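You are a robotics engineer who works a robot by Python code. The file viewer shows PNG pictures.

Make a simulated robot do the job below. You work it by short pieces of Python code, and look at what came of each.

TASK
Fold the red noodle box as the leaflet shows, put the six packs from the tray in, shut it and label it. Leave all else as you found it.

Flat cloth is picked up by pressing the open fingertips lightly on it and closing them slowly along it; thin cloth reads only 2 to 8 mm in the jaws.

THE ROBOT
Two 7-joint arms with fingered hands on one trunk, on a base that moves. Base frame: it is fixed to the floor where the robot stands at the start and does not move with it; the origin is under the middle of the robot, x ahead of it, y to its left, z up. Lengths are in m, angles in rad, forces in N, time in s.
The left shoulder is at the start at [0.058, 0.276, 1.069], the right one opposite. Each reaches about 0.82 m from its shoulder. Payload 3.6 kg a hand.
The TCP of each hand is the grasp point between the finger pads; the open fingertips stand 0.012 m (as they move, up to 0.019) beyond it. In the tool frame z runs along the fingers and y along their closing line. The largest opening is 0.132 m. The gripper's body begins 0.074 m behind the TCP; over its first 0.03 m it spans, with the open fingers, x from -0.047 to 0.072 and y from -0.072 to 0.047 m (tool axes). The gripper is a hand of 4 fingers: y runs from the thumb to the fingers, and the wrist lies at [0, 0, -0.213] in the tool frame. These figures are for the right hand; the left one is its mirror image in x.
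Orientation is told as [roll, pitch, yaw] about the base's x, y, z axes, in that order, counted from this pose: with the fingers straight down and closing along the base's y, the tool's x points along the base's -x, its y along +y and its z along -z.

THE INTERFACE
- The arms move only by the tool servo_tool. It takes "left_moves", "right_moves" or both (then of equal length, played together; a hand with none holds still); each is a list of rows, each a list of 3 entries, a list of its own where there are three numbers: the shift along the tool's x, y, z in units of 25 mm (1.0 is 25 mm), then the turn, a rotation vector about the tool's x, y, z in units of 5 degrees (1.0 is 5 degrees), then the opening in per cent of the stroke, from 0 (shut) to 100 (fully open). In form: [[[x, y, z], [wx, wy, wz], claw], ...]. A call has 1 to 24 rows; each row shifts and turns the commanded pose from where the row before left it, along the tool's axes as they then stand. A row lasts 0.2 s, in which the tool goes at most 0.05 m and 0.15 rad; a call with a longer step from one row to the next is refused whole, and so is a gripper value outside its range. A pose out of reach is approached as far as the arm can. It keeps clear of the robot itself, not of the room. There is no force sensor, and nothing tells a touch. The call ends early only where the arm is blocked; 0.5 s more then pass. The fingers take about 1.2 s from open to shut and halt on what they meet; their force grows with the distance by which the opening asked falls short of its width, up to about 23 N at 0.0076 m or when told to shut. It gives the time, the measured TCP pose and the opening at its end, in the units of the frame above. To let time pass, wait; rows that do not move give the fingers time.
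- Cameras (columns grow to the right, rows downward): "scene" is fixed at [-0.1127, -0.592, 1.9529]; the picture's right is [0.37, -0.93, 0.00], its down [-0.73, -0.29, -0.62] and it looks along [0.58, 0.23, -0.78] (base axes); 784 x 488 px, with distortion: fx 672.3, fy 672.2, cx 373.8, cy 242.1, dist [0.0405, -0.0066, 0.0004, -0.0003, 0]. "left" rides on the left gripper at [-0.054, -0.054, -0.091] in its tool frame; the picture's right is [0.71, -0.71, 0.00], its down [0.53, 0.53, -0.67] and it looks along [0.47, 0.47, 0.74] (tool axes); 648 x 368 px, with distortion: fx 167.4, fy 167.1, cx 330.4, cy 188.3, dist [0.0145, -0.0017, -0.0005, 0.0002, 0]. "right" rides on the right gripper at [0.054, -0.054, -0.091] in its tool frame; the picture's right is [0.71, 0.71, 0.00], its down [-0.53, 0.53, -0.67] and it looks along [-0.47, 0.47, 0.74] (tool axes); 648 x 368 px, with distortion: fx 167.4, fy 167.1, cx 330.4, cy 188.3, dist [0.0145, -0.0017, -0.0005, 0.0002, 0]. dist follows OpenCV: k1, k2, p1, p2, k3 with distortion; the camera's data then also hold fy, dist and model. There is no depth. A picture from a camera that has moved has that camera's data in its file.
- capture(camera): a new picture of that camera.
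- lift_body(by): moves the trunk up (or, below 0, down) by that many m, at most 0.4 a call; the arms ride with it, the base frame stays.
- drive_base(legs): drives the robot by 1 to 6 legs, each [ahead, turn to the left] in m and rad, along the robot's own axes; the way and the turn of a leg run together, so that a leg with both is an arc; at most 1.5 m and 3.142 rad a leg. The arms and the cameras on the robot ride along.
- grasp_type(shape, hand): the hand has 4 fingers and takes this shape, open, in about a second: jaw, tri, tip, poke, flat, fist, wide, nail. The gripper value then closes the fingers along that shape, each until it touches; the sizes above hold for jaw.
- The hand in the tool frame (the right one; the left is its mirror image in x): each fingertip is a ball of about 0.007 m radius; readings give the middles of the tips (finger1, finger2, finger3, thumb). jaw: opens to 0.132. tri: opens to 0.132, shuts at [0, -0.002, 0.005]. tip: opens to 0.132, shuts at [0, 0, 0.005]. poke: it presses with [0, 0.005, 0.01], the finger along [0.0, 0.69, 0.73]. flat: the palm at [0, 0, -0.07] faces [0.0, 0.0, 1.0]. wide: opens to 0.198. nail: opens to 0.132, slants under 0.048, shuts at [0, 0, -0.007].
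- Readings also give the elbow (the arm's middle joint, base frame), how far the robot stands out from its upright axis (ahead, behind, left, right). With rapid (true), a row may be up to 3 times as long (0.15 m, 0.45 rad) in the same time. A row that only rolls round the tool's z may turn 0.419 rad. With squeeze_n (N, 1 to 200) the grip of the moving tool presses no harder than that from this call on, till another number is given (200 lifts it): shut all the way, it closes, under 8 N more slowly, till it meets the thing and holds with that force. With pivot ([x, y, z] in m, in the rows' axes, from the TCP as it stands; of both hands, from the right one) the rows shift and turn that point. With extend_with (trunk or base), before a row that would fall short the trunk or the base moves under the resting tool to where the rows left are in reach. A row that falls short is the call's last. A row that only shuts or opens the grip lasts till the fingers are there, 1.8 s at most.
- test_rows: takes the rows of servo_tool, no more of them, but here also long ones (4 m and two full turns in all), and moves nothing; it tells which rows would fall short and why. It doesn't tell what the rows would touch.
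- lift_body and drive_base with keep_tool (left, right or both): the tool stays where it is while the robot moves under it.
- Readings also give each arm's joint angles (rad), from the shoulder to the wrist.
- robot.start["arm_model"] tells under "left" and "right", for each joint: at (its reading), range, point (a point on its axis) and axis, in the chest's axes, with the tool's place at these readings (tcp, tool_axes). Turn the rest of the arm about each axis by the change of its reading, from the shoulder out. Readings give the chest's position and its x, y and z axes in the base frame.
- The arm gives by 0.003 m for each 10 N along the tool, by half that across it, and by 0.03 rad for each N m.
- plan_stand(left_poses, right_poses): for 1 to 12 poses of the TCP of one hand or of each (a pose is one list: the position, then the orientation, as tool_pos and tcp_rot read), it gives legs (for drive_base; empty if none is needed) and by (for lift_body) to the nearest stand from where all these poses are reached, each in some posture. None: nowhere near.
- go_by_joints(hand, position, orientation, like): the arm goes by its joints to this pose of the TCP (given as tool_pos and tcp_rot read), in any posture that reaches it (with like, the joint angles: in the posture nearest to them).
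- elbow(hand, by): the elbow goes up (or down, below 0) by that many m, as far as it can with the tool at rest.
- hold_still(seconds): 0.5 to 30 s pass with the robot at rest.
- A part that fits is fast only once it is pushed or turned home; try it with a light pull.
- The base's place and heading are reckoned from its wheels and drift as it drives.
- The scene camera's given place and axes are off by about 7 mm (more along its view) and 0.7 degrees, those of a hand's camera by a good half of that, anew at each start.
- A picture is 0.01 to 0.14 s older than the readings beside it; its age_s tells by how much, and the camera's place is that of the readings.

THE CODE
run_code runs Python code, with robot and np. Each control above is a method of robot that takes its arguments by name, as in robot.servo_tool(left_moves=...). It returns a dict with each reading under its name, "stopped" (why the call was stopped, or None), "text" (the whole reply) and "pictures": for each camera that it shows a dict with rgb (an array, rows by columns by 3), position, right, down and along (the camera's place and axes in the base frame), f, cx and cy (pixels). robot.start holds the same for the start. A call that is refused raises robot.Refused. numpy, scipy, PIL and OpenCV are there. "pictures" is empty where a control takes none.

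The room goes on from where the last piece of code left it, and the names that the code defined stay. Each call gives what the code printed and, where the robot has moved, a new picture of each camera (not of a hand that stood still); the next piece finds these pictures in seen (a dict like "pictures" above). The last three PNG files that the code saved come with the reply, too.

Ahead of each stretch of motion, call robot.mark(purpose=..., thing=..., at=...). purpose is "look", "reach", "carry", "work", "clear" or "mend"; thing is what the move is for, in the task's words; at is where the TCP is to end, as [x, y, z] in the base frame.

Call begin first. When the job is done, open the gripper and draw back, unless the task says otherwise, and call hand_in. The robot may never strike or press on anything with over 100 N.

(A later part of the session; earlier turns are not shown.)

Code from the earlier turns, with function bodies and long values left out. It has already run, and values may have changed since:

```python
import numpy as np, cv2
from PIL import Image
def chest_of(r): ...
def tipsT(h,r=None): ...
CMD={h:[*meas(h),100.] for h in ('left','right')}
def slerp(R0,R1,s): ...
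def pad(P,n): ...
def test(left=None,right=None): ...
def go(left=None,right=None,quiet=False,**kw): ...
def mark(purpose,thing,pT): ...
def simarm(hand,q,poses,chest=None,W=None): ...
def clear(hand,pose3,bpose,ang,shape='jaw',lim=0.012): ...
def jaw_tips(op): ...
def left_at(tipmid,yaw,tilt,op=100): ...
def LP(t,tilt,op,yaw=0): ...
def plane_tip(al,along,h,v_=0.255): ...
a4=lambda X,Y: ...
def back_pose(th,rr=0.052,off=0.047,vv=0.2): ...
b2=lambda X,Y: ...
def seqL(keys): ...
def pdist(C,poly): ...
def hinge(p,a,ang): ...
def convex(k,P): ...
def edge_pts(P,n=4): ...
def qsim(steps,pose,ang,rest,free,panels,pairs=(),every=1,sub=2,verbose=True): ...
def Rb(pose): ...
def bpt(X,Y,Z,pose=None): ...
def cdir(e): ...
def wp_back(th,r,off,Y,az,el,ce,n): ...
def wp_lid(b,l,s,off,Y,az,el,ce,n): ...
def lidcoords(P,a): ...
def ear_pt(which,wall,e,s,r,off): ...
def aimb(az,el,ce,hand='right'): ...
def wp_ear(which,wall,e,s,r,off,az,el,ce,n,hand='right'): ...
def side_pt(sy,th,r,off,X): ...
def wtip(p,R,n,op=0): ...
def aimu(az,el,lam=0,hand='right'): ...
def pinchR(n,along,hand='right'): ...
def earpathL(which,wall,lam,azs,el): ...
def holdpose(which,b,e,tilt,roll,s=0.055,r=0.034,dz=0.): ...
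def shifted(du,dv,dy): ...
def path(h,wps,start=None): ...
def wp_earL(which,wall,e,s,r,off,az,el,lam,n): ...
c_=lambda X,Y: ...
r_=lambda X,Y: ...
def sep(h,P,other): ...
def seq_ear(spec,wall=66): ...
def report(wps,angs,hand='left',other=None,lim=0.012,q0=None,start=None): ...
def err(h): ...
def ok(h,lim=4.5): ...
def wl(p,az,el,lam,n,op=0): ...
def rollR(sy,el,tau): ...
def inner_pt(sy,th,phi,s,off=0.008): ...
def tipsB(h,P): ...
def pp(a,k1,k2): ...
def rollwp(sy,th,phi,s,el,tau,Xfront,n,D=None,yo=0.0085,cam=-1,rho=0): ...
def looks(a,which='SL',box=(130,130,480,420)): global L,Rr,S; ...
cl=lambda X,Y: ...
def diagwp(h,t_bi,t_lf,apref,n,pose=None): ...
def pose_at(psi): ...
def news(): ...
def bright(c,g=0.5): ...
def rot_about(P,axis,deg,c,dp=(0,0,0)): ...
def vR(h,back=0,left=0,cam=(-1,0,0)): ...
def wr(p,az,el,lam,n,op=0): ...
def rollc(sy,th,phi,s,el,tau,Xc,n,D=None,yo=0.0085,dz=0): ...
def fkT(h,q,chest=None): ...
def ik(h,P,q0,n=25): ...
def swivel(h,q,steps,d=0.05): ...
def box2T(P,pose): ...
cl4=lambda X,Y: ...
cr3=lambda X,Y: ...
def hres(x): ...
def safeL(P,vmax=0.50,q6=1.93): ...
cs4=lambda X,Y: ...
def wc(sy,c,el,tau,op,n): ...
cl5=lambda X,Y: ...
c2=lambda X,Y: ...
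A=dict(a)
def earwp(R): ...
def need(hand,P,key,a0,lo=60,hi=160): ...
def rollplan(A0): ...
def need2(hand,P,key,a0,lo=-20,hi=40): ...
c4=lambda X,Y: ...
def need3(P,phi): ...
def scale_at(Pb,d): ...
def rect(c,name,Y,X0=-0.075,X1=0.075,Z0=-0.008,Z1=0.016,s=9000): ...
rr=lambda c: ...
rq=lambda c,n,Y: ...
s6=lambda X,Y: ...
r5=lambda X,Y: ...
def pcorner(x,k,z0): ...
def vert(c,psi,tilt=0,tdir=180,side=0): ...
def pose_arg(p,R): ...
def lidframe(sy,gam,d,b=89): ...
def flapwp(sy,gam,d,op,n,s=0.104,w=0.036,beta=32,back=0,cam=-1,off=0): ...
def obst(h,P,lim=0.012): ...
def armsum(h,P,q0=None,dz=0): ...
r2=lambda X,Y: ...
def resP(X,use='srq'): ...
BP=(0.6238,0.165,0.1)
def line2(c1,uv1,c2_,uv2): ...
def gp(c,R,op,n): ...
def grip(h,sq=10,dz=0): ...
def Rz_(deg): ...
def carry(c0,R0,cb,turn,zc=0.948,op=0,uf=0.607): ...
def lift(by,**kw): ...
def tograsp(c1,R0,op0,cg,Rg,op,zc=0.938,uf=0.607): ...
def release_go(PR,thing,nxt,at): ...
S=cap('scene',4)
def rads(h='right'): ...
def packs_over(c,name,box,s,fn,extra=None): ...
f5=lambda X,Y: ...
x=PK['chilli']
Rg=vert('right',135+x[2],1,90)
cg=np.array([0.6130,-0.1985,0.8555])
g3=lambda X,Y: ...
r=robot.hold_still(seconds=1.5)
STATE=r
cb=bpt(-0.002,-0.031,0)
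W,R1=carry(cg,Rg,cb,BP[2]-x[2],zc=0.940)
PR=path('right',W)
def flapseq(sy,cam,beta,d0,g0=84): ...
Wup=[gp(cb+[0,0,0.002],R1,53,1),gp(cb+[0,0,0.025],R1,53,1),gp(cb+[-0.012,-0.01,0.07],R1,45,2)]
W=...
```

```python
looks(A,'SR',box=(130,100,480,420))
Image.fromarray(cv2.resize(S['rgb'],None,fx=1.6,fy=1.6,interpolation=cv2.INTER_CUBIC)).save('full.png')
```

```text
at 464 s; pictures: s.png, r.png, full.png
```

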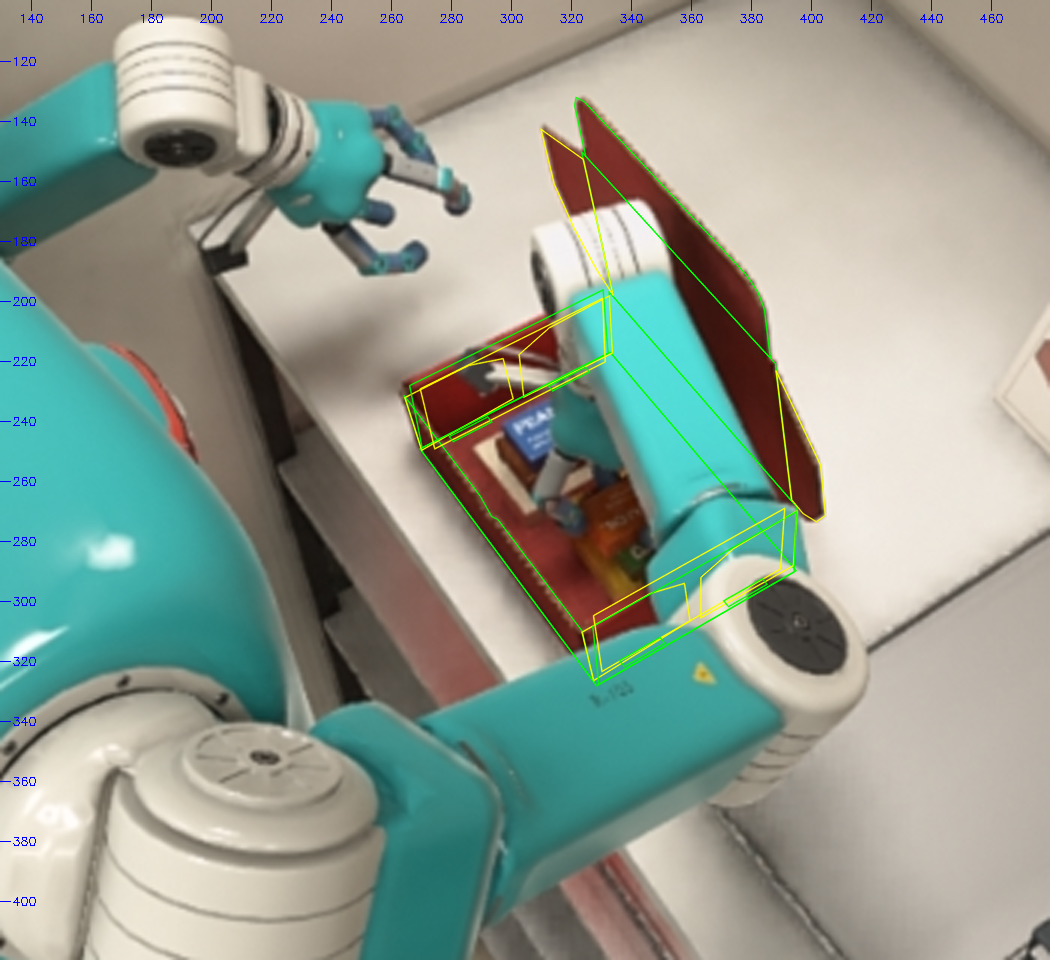

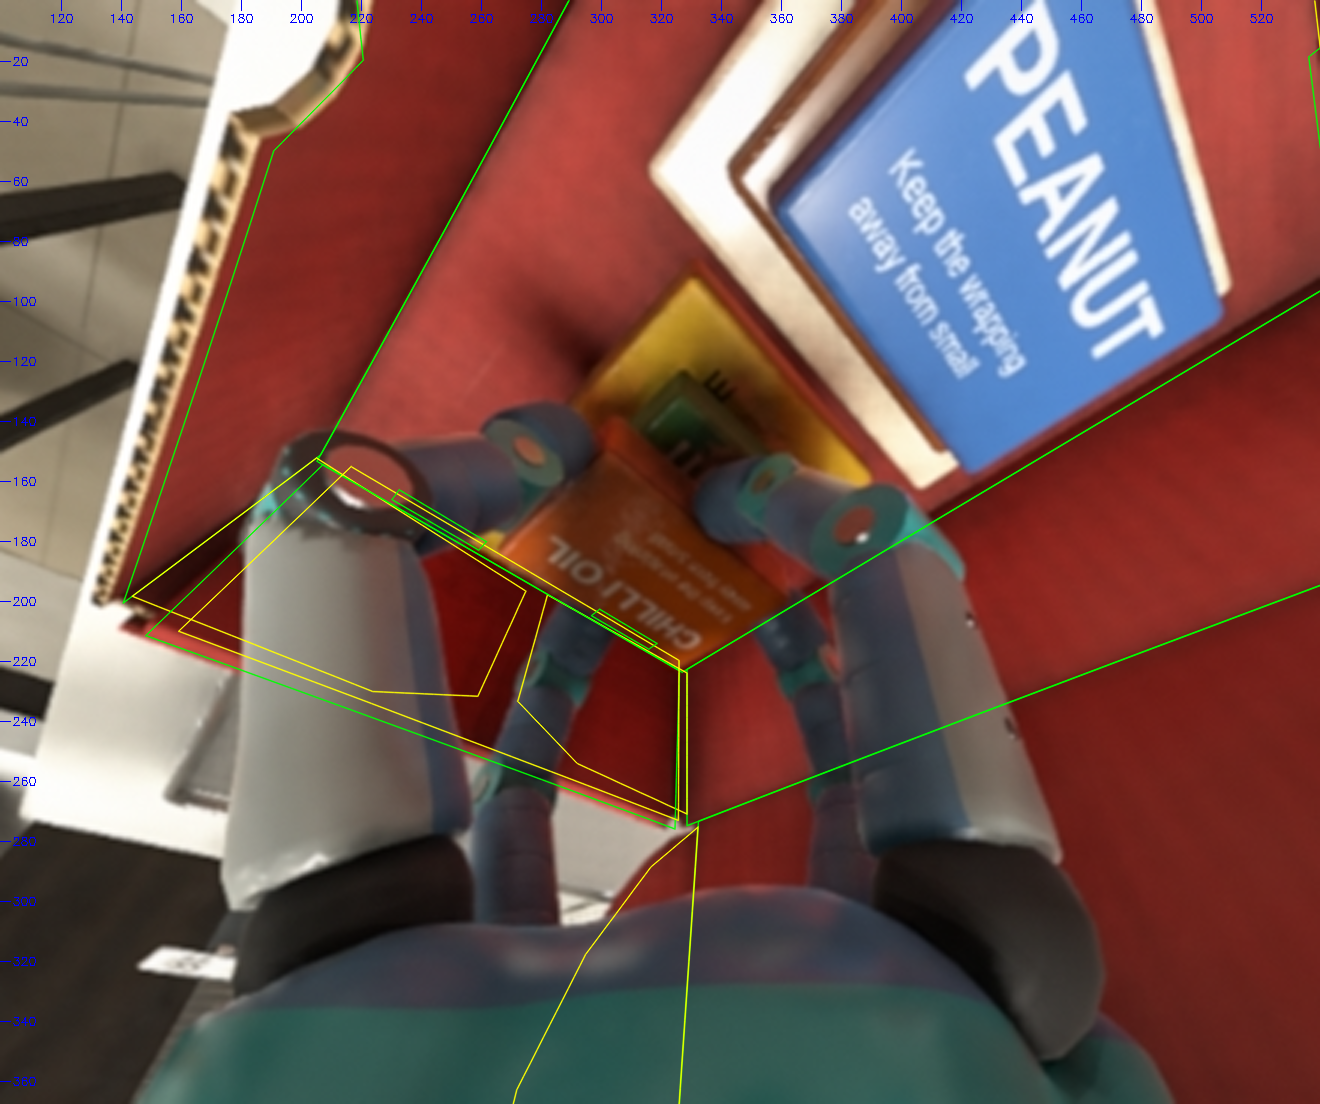

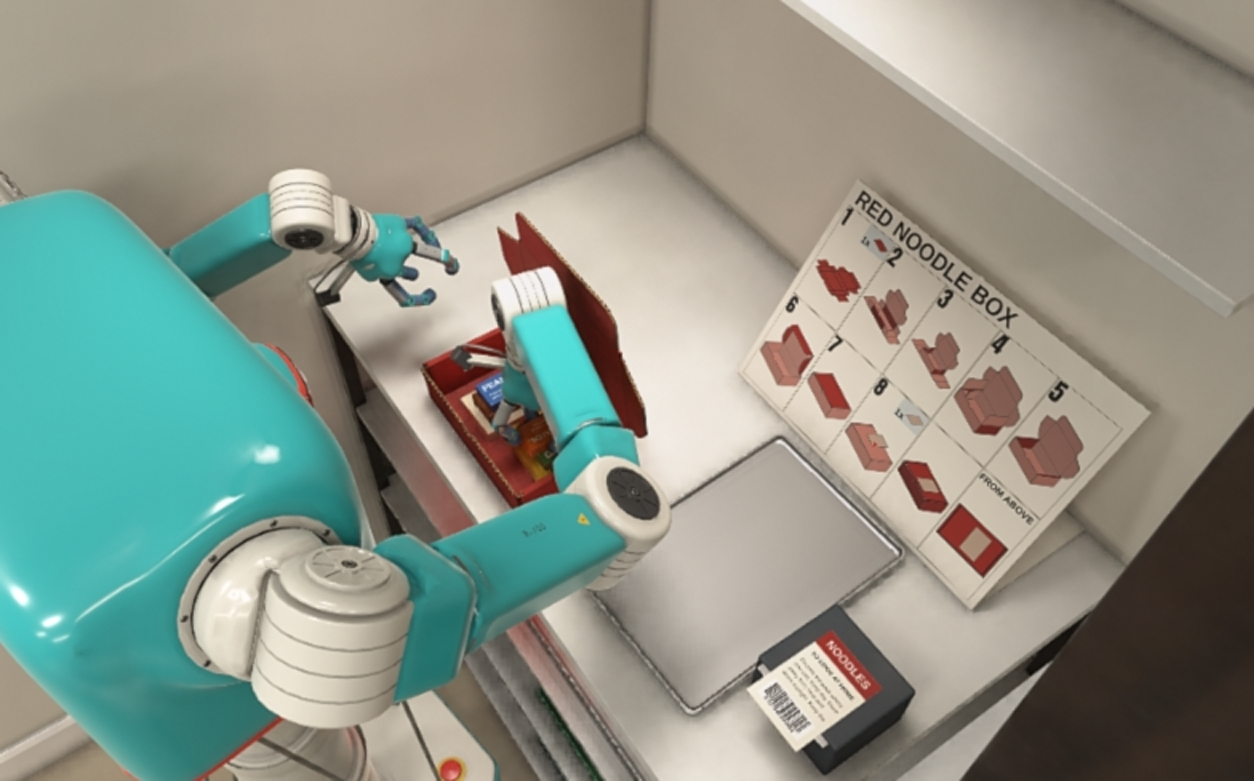

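```python
def tryL(cam,beta,dz=0,g1=44,s=0.104,w=0.036,verbose=False):
    k=dict(beta=beta,cam=cam,s=s,w=w)
    W=[flapwp(1,84,0,32,3,back=0.055,**k),flapwp(1,84,0,30,2,**k),flapwp(1,81,35,0,2,**k),flapwp(1,76,75,0,2,**k),flapwp(1,70,96,0,2,**k),flapwp(1,57,95,0,2,**k),flapwp(1,g1,93,0,2,**k)]
    P=path('left',W); ch=chest_of(STATE); ch=(ch[0]+[0,0,dz],ch[1]); sa=simarm('left',STATE['left_joint angles'],P,ch)
    Q=np.array([q for q,e in sa]); E=np.array([e for q,e in sa])
    print('cam',cam,'beta',beta,'dz',dz,'n',len(P),'|q6|',np.abs(Q[:,5]).max().round(2),'q2min',Q[:,1].min().round(2),'q4max',Q[:,3].max().round(2),'q5',Q[:,4].min().round(2),Q[:,4].max().round(2),'q7',Q[:,6].min().round(2),Q[:,6].max().round(2),'elb v max',E[:,1].max().round(3),'end',E[-1].round(3),Q[-1].round(2))
    if verbose:
        for i,(q,e) in enumerate(sa): print(i,q.round(2),e.round(3))
for cam in (-1,2,1,-2):
    for beta in (20,30,40):
        tryL(cam,beta)
tryL(-1,30,verbose=True)
```

```text
cam -1 beta 20 dz 0 n 24 |q6| 2.02 q2min -0.15 q4max 2.15 q5 -0.47 0.86 q7 -0.38 1.25 elb v max 0.488 end [0.14  0.354 0.966] [-0.17  0.04 -0.54  2.11 -0.47 -0.86  1.25]
cam -1 beta 30 dz 0 n 25 |q6| 1.95 q2min -0.22 q4max 2.15 q5 -0.58 1.0 q7 -0.44 1.23 elb v max 0.492 end [0.109 0.317 0.973] [-0.3  -0.07 -0.48  2.03 -0.58 -0.5   1.23]
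cam -1 beta 40 dz 0 n 26 |q6| 1.89 q2min -0.37 q4max 2.16 q5 -0.47 1.14 q7 -0.51 0.98 elb v max 0.494 end [0.097 0.266 0.988] [-0.4  -0.23 -0.36  1.91 -0.47 -0.11  0.98]
cam 2 beta 20 dz 0 n 30 |q6| 1.71 q2min 0.28 q4max 2.2 q5 -0.53 1.27 q7 -1.77 0.25 elb v max 0.546 end [0.215 0.478 0.99 ] [ 0.14  0.43 -0.86  2.13 -0.53 -1.13  0.25]
cam 2 beta 30 dz 0 n 30 |q6| 1.64 q2min 0.22 q4max 2.21 q5 -0.81 1.39 q7 -1.87 0.3 elb v max 0.556 end [0.169 0.445 0.976] [-0.02  0.33 -0.79  2.04 -0.81 -0.86  0.3 ]
cam 2 beta 40 dz 0 n 30 |q6| 1.58 q2min 0.04 q4max 2.21 q5 -1.19 1.53 q7 -1.99 0.35 elb v max 0.564 end [0.11 0.35 0.97] [-0.27  0.04 -0.55  1.92 -1.19 -0.38  0.35]
cam 1 beta 20 dz 0 n 41 |q6| 1.65 q2min 0.49 q4max 2.23 q5 -0.49 1.5 q7 -3.28 -0.33 elb v max 0.604 end [0.289 0.531 1.04 ] [ 0.42  0.62 -1.16  2.14 -0.49 -1.31 -0.97]
cam 1 beta 30 dz 0 n 40 |q6| 1.58 q2min 0.49 q4max 2.23 q5 -0.79 1.66 q7 -3.42 -0.34 elb v max 0.618 end [0.25  0.516 1.016] [ 0.28  0.56 -1.11  2.06 -0.79 -1.17 -0.93]
cam 1 beta 40 dz 0 n 40 |q6| 1.56 q2min 0.39 q4max 2.24 q5 -1.14 1.84 q7 -3.58 -0.33 elb v max 0.631 end [0.196 0.481 0.989] [ 0.09  0.45 -0.97  1.94 -1.14 -0.93 -0.84]
cam -2 beta 20 dz 0 n 32 |q6| 2.23 q2min -0.79 q4max 2.19 q5 -0.6 0.27 q7 -0.16 1.99 elb v max 0.478 end [0.125 0.195 1.016] [-0.42 -0.5  -0.28  2.1  -0.12 -0.66  1.94]
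cam -2 beta 30 dz 0 n 32 |q6| 2.21 q2min -0.95 q4max 2.19 q5 -0.49 0.39 q7 -0.16 1.78 elb v max 0.479 end [0.109 0.2   1.016] [-0.47 -0.47 -0.26  2.02  0.16 -0.39  1.72]
cam -2 beta 40 dz 0 n 33 |q6| 2.18 q2min -1.16 q4max 2.18 q5 -0.17 0.72 q7 -0.17 1.36 elb v max 0.481 end [0.1   0.229 1.002] [-0.45 -0.36 -0.28  1.91  0.72 -0.13  1.26]
cam -1 beta 30 dz 0 n 25 |q6| 1.95 q2min -0.22 q4max 2.15 q5 -0.58 1.0 q7 -0.44 1.23 elb v max 0.492 end [0.109 0.317 0.973] [-0.3  -0.07 -0.48  2.03 -0.58 -0.5   1.23]
0 [ 0.37  0.42 -0.34  2.15  0.42 -1.72 -0.27] [0.296 0.492 1.02 ]
1 [ 0.46  0.4  -0.26  2.05  0.58 -1.78 -0.29] [0.323 0.488 1.031]
2 [ 0.54  0.38 -0.19  1.93  0.71 -1.83 -0.32] [0.348 0.483 1.045]
3 [ 0.63  0.36 -0.14  1.78  0.83 -1.88 -0.34] [0.372 0.478 1.061]
4 [ 0.72  0.35 -0.09  1.62  0.92 -1.92 -0.37] [0.396 0.472 1.08 ]
5 [ 0.81  0.34 -0.06  1.44  1.   -1.95 -0.41] [0.418 0.466 1.102]
6 [ 0.79  0.31 -0.09  1.42  0.97 -1.9  -0.42] [0.413 0.458 1.092]
7 [ 0.76  0.28 -0.12  1.39  0.94 -1.84 -0.44] [0.409 0.45  1.084]
8 [ 0.7   0.27 -0.1   1.5   0.9  -1.82 -0.32] [0.395 0.448 1.068]
9 [ 0.64  0.25 -0.09  1.6   0.85 -1.79 -0.2 ] [0.381 0.445 1.054]
10 [ 0.59  0.23 -0.08  1.69  0.79 -1.77 -0.09] [0.367 0.44  1.041]
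11 [ 0.53  0.2  -0.08  1.77  0.72 -1.75  0.02] [0.354 0.434 1.029]
12 [ 0.48  0.17 -0.09  1.85  0.64 -1.73  0.12] [0.34  0.426 1.019]
13 [ 0.43  0.13 -0.1   1.93  0.53 -1.7   0.24] [0.326 0.413 1.008]
14 [ 0.38  0.09 -0.13  1.99  0.42 -1.67  0.35] [0.311 0.399 0.998]
15 [ 0.33  0.04 -0.16  2.04  0.29 -1.64  0.46] [0.297 0.382 0.991]
16 [ 0.28 -0.01 -0.2   2.08  0.16 -1.6   0.57] [0.284 0.365 0.985]
17 [ 0.23 -0.07 -0.24  2.11  0.01 -1.57  0.67] [0.271 0.346 0.981]
18 [ 0.18 -0.12 -0.28  2.12 -0.11 -1.51  0.77] [0.256 0.328 0.978]
19 [ 0.12 -0.17 -0.33  2.13 -0.24 -1.45  0.87] [0.241 0.31  0.977]
20 [ 0.07 -0.22 -0.37  2.12 -0.38 -1.38  0.98] [0.227 0.291 0.978]
21 [-0.05 -0.17 -0.43  2.14 -0.39 -1.19  1.02] [0.191 0.302 0.971]
22 [-0.14 -0.11 -0.47  2.13 -0.43 -0.98  1.08] [0.159 0.312 0.969]
23 [-0.23 -0.07 -0.49  2.09 -0.49 -0.75  1.15] [0.132 0.319 0.97 ]
24 [-0.3  -0.07 -0.48  2.03 -0.58 -0.5   1.23] [0.109 0.317 0.973]
at 464 s; pictures: none, as the robot has not moved
```

```python
def seq(sy,cam,beta,d0,s=0.104,w=0.036,g0=84):
    k=dict(beta=beta,cam=cam,s=s,w=w)
    return [flapwp(sy,g0,d0,34,3,back=0.05,**k),flapwp(sy,g0,d0,32,2,**k),flapwp(sy,81,38,0,2,**k),flapwp(sy,76,75,0,2,**k),flapwp(sy,70,96,0,2,**k),flapwp(sy,57,95,0,2,**k),flapwp(sy,46,93,0,2,**k)]
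angs=lambda: [dict(A,l=91-g,dL=d,dR=d) for g,d in ((84,5),(84,5),(81,38),(76,75),(70,96),(57,95),(46,93))]
for cam in (-1,2,1):
    for beta in (25,32,40):
        W=Wup+seq(-1,cam,beta,11); P=path('right',W); print('cam',cam,'beta',beta,end=' '); armsum('right',P)
        WL=seq(1,-1,32,0)
        print('    sep',[sep('right',w[:3],wl_[:3]) for w,wl_ in zip(W[3:],WL)],[{k:v for k,v in clear('right',w[:3],BP,a,lim=0.008).items() if k!='dR'} for w,a in zip(W[3:],angs())])
```

```text
cam -1 beta 25 right 28 q min [ 0.58  0.18 -1.39  1.31 -0.61 -1.95  0.59] max [ 1.04  0.84 -0.71  2.14  1.23 -1.35  2.37] elbow v -0.341 -0.137 cab 0.164 end [ 0.58  0.32 -1.39  1.98 -0.61 -1.84  2.37] [ 0.45 -0.22  1.03]
    sep [0.277, 0.231, 0.209, 0.063, -0.002, 0.001, 0.006] [{}, {}, {}, {}, {}, {}, {}]
cam -1 beta 32 right 28 q min [ 0.46  0.18 -1.35  1.31 -0.85 -1.89  0.53] max [ 1.04  0.89 -0.66  2.19  1.26 -1.22  2.32] elbow v -0.363 -0.137 cab 0.142 end [ 0.46  0.29 -1.35  1.91 -0.85 -1.73  2.32] [ 0.41 -0.22  1.01]
    sep [0.284, 0.233, 0.213, 0.065, -0.005, -0.002, 0.004] [{}, {}, {}, {}, {}, {}, {}]
cam -1 beta 40 right 29 q min [ 0.27  0.12 -1.24  1.31 -1.14 -1.78  0.44] max [ 1.04  0.94 -0.62  2.23  1.32 -1.06  2.29] elbow v -0.384 -0.137 cab 0.122 end [ 0.27  0.23 -1.24  1.82 -1.14 -1.54  2.29] [ 0.36 -0.22  0.98]
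    sep [0.291, 0.235, 0.218, 0.069, -0.004, -0.001, 0.005] [{}, {}, {}, {}, {}, {}, {}]
cam 2 beta 25 right 38 q min [ 0.81  0.18 -1.58  1.31 -0.4  -1.96 -0.89] max [ 1.09  1.   -1.    2.15  1.36 -1.12  1.43] elbow v -0.358 -0.137 cab 0.147 end [ 0.81  0.34 -1.58  1.98 -0.4  -1.96  1.04] [ 0.5  -0.21  1.07]
    sep [0.277, 0.231, 0.209, 0.115, 0.049, 0.052, 0.058] [{}, {}, {}, {}, {}, {}, {}]
cam 2 beta 32 right 38 q min [ 0.71  0.18 -1.57  1.31 -0.61 -1.95 -0.94] max [ 1.07  1.08 -1.    2.2   1.39 -0.94  1.43] elbow v -0.381 -0.137 cab 0.124 end [ 0.71  0.32 -1.57  1.91 -0.61 -1.93  0.97] [ 0.48 -0.21  1.05]
    sep [0.284, 0.233, 0.213, 0.116, 0.049, 0.051, 0.058] [{}, {}, {}, {}, {}, {}, {}]
cam 2 beta 40 right 38 q min [ 0.57  0.18 -1.51  1.31 -0.88 -1.9  -1.03] max [ 1.05  1.17 -1.    2.24  1.47 -0.71  1.43] elbow v -0.402 -0.137 cab 0.103 end [ 0.57  0.29 -1.51  1.82 -0.88 -1.84  0.91] [ 0.44 -0.21  1.02]
    sep [0.291, 0.235, 0.218, 0.118, 0.048, 0.051, 0.057] [{}, {}, {}, {}, {}, {}, {}]
cam 1 beta 25 right 40 q min [ 0.1  -0.1  -1.07  1.31 -0.97 -1.92  1.33] max [ 1.04  0.39 -0.21  2.12  1.06 -1.41  5.1 ] elbow v -0.242 -0.127 cab 0.263 end [ 0.1   0.11 -1.    1.96 -0.97 -1.41  5.1 ] [ 0.3  -0.2   0.97]
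    sep [0.277, 0.231, 0.209, 0.115, 0.049, 0.052, 0.058] [{}, {}, {}, {}, {}, {}, {}]
cam 1 beta 32 right 40 q min [-0.   -0.15 -1.07  1.31 -1.17 -1.82  1.33] max [ 1.04  0.41 -0.16  2.18  1.1  -1.25  5.16] elbow v -0.258 -0.119 cab 0.248 end [-0.    0.07 -0.96  1.9  -1.17 -1.25  5.16] [ 0.27 -0.19  0.97]
    sep [0.284, 0.233, 0.213, 0.116, 0.049, 0.051, 0.058] [{}, {}, {}, {}, {}, {}, {}]
cam 1 beta 40 right 40 q min [-0.16 -0.28 -1.07  1.31 -1.48 -1.8   1.33] max [ 1.04  0.43 -0.11  2.21  1.16 -1.    5.29] elbow v -0.273 -0.094 cab 0.235 end [-0.16 -0.03 -0.86  1.8  -1.48 -1.    5.29] [ 0.22 -0.17  0.97]
    sep [0.291, 0.235, 0.218, 0.118, 0.048, 0.051, 0.057] [{}, {}, {}, {}, {}, {}, {}]
at 464 s; pictures: none, as the robot has not moved
```

```python
BL,BR=30,34
SL=seq(1,-1,BL,0); SR=seq(-1,2,BR,11)
print(SL[0][0],SR[0][0])
def chk(h,P,a,lim=0.012,skip=0):
    for i,p in enumerate(P):
        if i<skip: continue
        c=clear(h,p,BP,a,lim=lim)
        if c: print('  ',h,i,c)
# left: pre-grasp leaning back 12 deg
pl,Rl=rot_about(SL[0],[0,1,0],-10,SL[0][0]+SL[0][1][:,2]*0.005)
WL=[(np.array([0.655,0.355,1.05]),slerp(CMD['left'][1],Rl,0.6),36.,3),(pl,Rl,36.,3)]
PL=path('left',WL); chk('left',PL,A); safeL(PL+path('left',[SL[1]],PL[-1]))
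Rt=SR[0][1]
WR=Wup[:2]+[(np.array([0.608,0.12,0.965]),slerp(R1,Rt,0.08),42.,2),(np.array([0.62,0.03,1.03]),slerp(R1,Rt,0.55),36.,2),(np.array([0.655,-0.01,1.062]),slerp(R1,Rt,0.85),36.,2),(SR[0][0],Rt,36.,2)]
PR=path('right',WR); chk('right',PR,A); armsum('right',PR)
print(len(PL),len(PR),[sep('right',a,b) for a,b in zip(PR,pad(PL,len(PR)))])
test(PL,PR)
```

```text
[0.68682184 0.33561025 1.06009054] [ 0.67496541 -0.00744008  1.05673591]
left elbow v max 0.495 end 0.454 |q6| max 1.83 q end [ 0.77  0.3  -0.14  1.39  0.96 -1.83 -0.43] OK
   right 0 {'t': 'wrist 4'}
   right 1 {'l': 'f2 12', 't': 'wrist 5'}
right 20 q min [ 0.99  0.18 -1.08  1.31  0.94 -1.75 -0.96] max [ 1.05  1.1  -1.01  2.18  1.4  -0.94  1.35] elbow v -0.387 -0.137 cab 0.118 end [ 1.    1.1  -1.03  2.01  1.4  -0.94 -0.96] [ 0.51 -0.39  1.24]
6 20 [0.102, 0.11, 0.136, 0.152, 0.162, 0.173, 0.187, 0.196, 0.204, 0.214, 0.224, 0.235, 0.243, 0.252, 0.262, 0.271, 0.281, 0.281, 0.281, 0.282]
left 6 every row is in reach
left 
right 20 every row is in reach
right
at 464 s; pictures: scene
```

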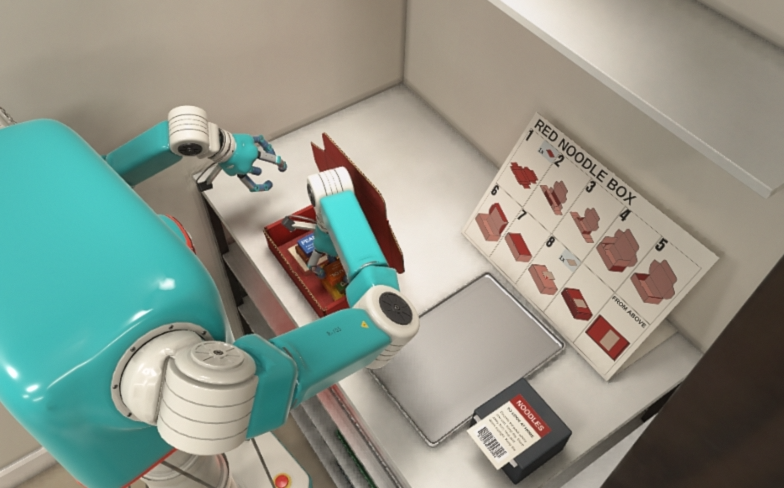

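```python
mark('clear','chilli oil pack',PR[3][0]); r=go(None,PR[:4],quiet=True); news()
if ok('right'):
    n=len(PR)-4
    PL=path('left',[(WL[0][0],WL[0][1],36.,n//2),(WL[1][0],WL[1][1],36.,n-n//2)])
    if safeL(PL):
        mark('reach','dust flaps',PR[-1][0]); r=go(PL,PR[4:])
looks(A,'SLR',box=(200,100,480,360))
```

```text
right err [-3.6 -0.4  1.7] [ 0.  -0.3 -0. ]
left elbow v max 0.495 end 0.475 |q6| max 1.82 q end [ 0.71  0.36 -0.08  1.59  0.98 -1.82 -0.45] OK
left p [0.685  0.335  1.0591] z [ 0.25 -0.5  -0.83] y [ 0.58 -0.6   0.54] open 0.0461 elb [0.391 0.494 1.088] q [ 0.71  0.43 -0.15  1.61  1.06 -1.75 -0.4 ]
right p [ 0.6736 -0.007   1.0571] z [ 0.19  0.55 -0.81] y [-0.62  0.71  0.33] open 0.0464 elb [ 0.511 -0.389  1.246] q [ 1.01  1.1  -1.04  2.02  1.39 -0.94 -0.94]
chest [0.195 0.08  1.279] t 468.7
left joints allow a turn about the tool's z of [2.618, -3.491]
right joints allow a turn about the tool's z of [4.014, -2.094]
 err left [-1.1 -0.6 -0.8] [-0.4 -0.3  0.4]
 err right [-1.4  0.4  0.4] [-0.1 -0.2 -0. ]
at 469 s; pictures: scene, right, left, s.png, l.png, r.png
```

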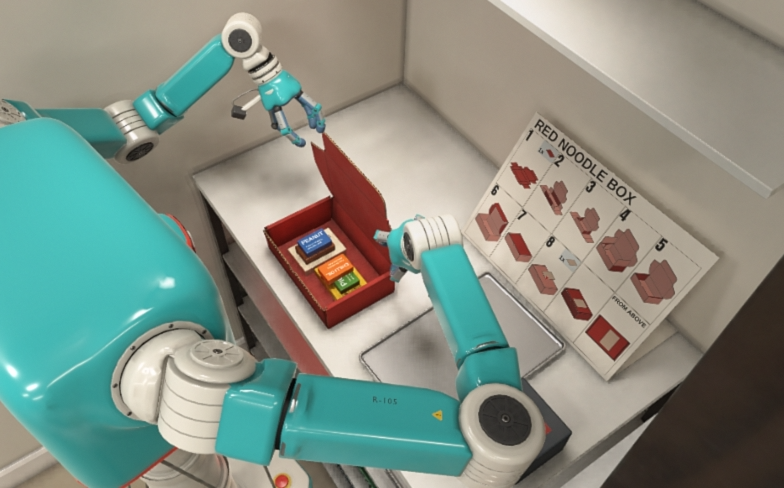

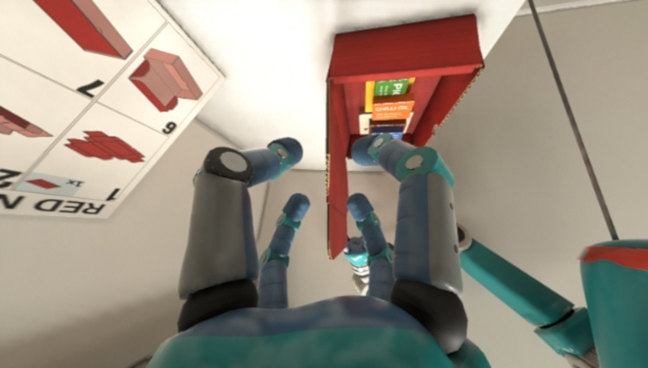

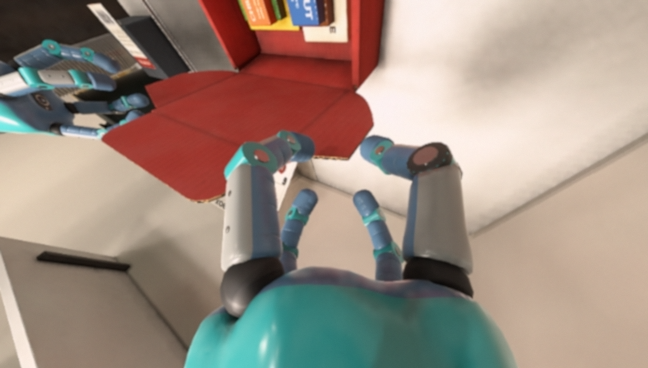

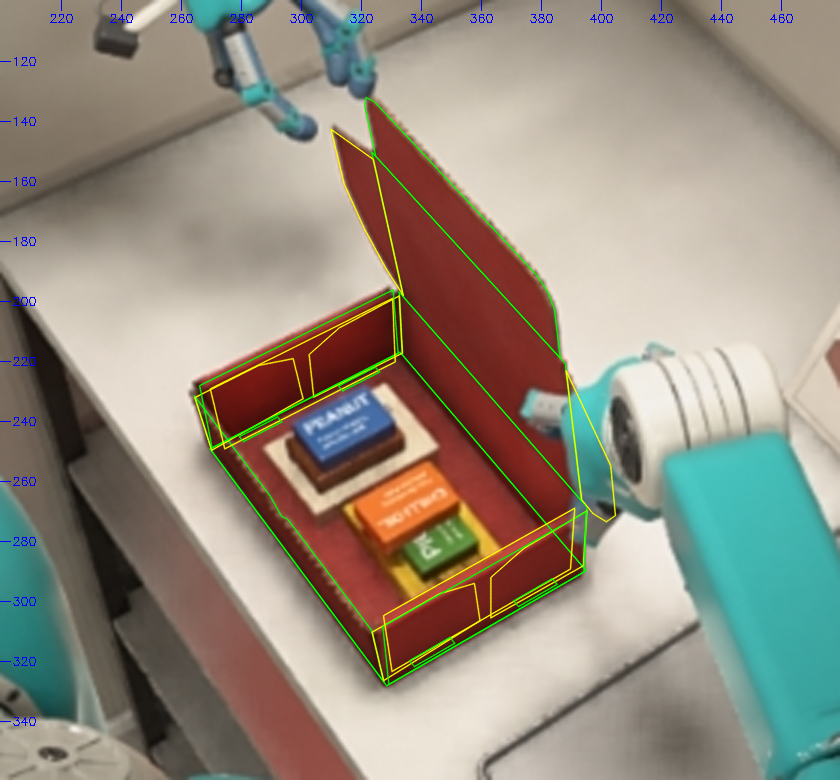

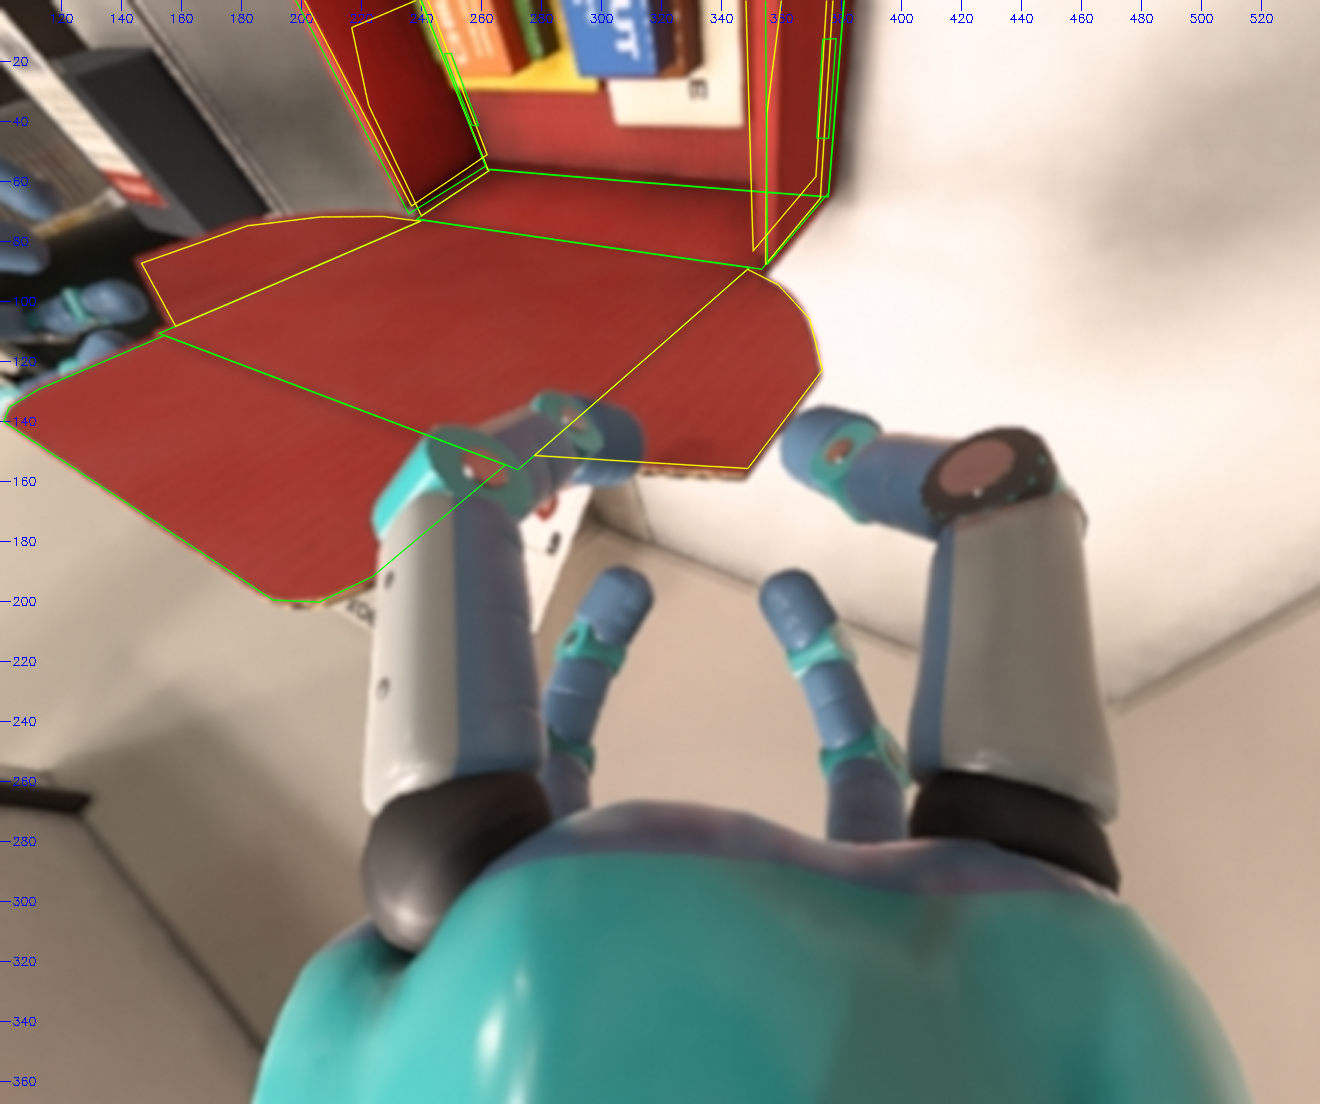

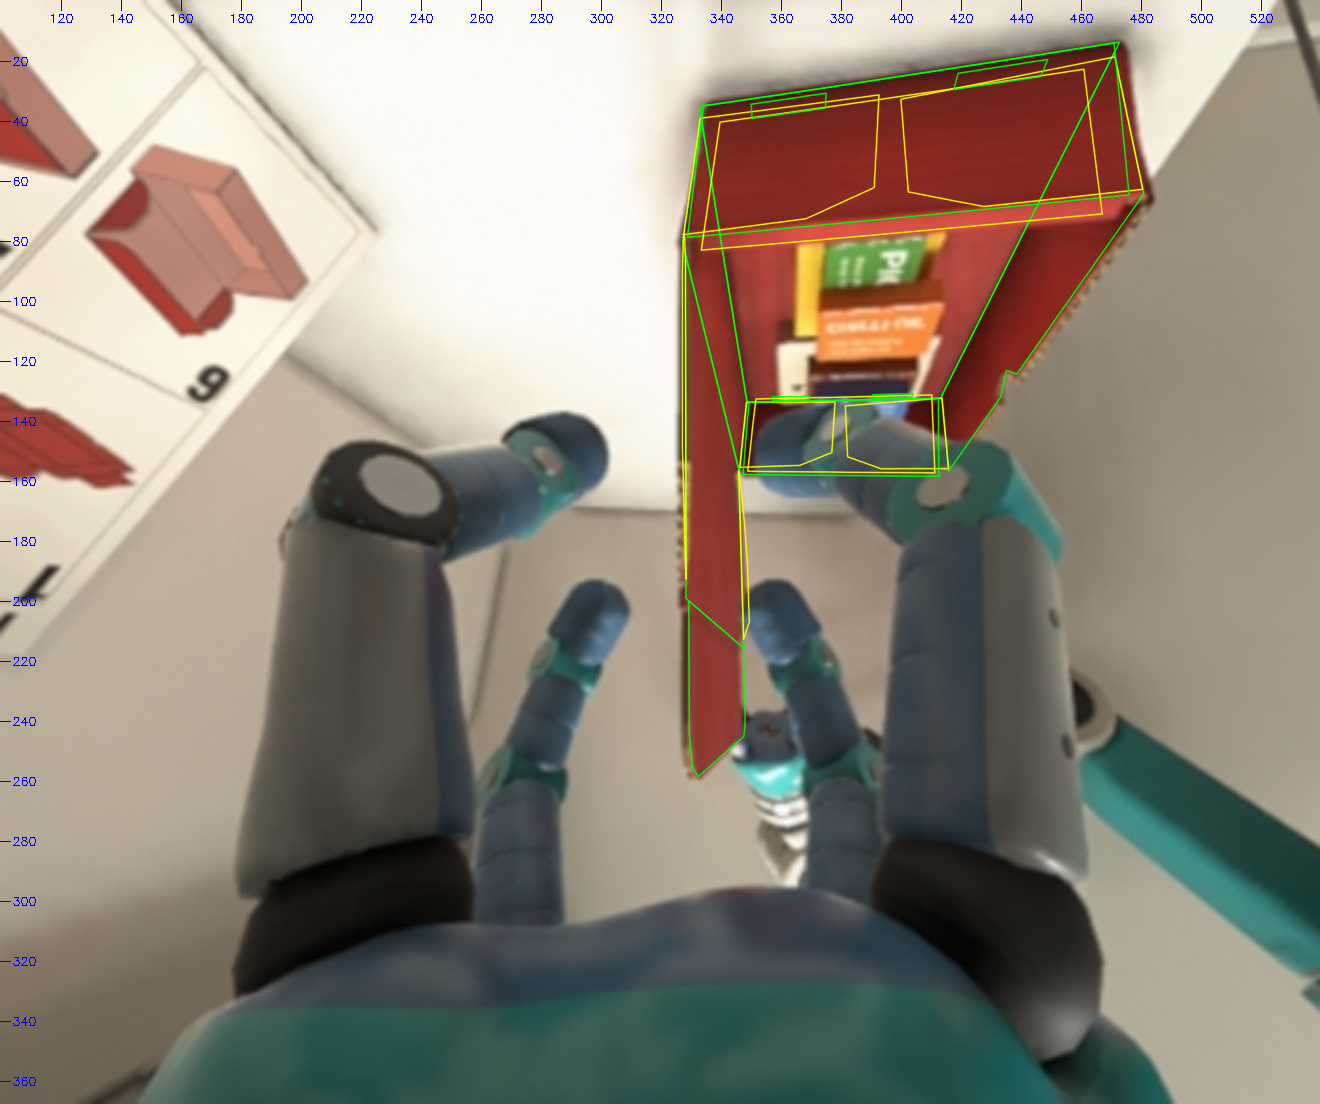

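```python
def fw(sy,g,d,op=0,n=1,**k): return flapwp(sy,g,d,op,n,beta=(BL if sy>0 else BR),cam=(-1 if sy>0 else 2),**k)
PL=path('left',[fw(1,84,0,34,2,back=0.02,off=0.0005),fw(1,84,0,26,2,off=0.0005)]); PR=path('right',[fw(-1,84,11,34,2,back=0.02,off=0.0005),fw(-1,84,11,26,2,off=0.0005)])
chk('left',PL,A,0.008); chk('right',PR,A,0.008)
PL+=[(PL[-1][0],PL[-1][1],0)]; PR+=[(PR[-1][0],PR[-1][1],0)]
if safeL(PL):
    mark('reach','dust flaps',PR[-1][0]); r=go(PL,PR,squeeze_n=6)
for h in ('left','right'): print(h,rads(h).round(4),STATE[h+'_opening'])
looks(A,'SLR',box=(200,100,480,360))
```

```text
left elbow v max 0.486 end 0.471 |q6| max 1.80 q end [ 0.78  0.36 -0.23  1.39  1.05 -1.76 -0.39] OK
left p [0.6898 0.3115 1.0153] z [ 0.1  -0.51 -0.86] y [ 0.67 -0.61  0.43] open 0.0029 elb [0.405 0.477 1.093] q [ 0.77  0.38 -0.24  1.41  1.08 -1.75 -0.38]
right p [0.6842 0.0196 1.0144] z [ 0.19  0.55 -0.82] y [-0.62  0.71  0.33] open 0.0007 elb [ 0.525 -0.36   1.212] q [ 0.99  0.98 -1.09  1.92  1.29 -0.9  -0.93]
chest [0.195 0.08  1.277] t 471.6
left joints allow a turn about the tool's z of [2.618, -3.491]
right joints allow a turn about the tool's z of [4.712, -2.094]
 err left [-2.1  0.9 -1.8] [-0.4 -0.3  0.2]
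 err right [-0.8 -0.4 -1.7] [-0.2 -0.1 -0.1]
left [0.0081 0.0117 0.0112 0.008 ] 0.0029
right [0.0088 0.0091 0.0098 0.0076] 0.0007
at 472 s; pictures: scene, right, left, s.png, l.png, r.png
```

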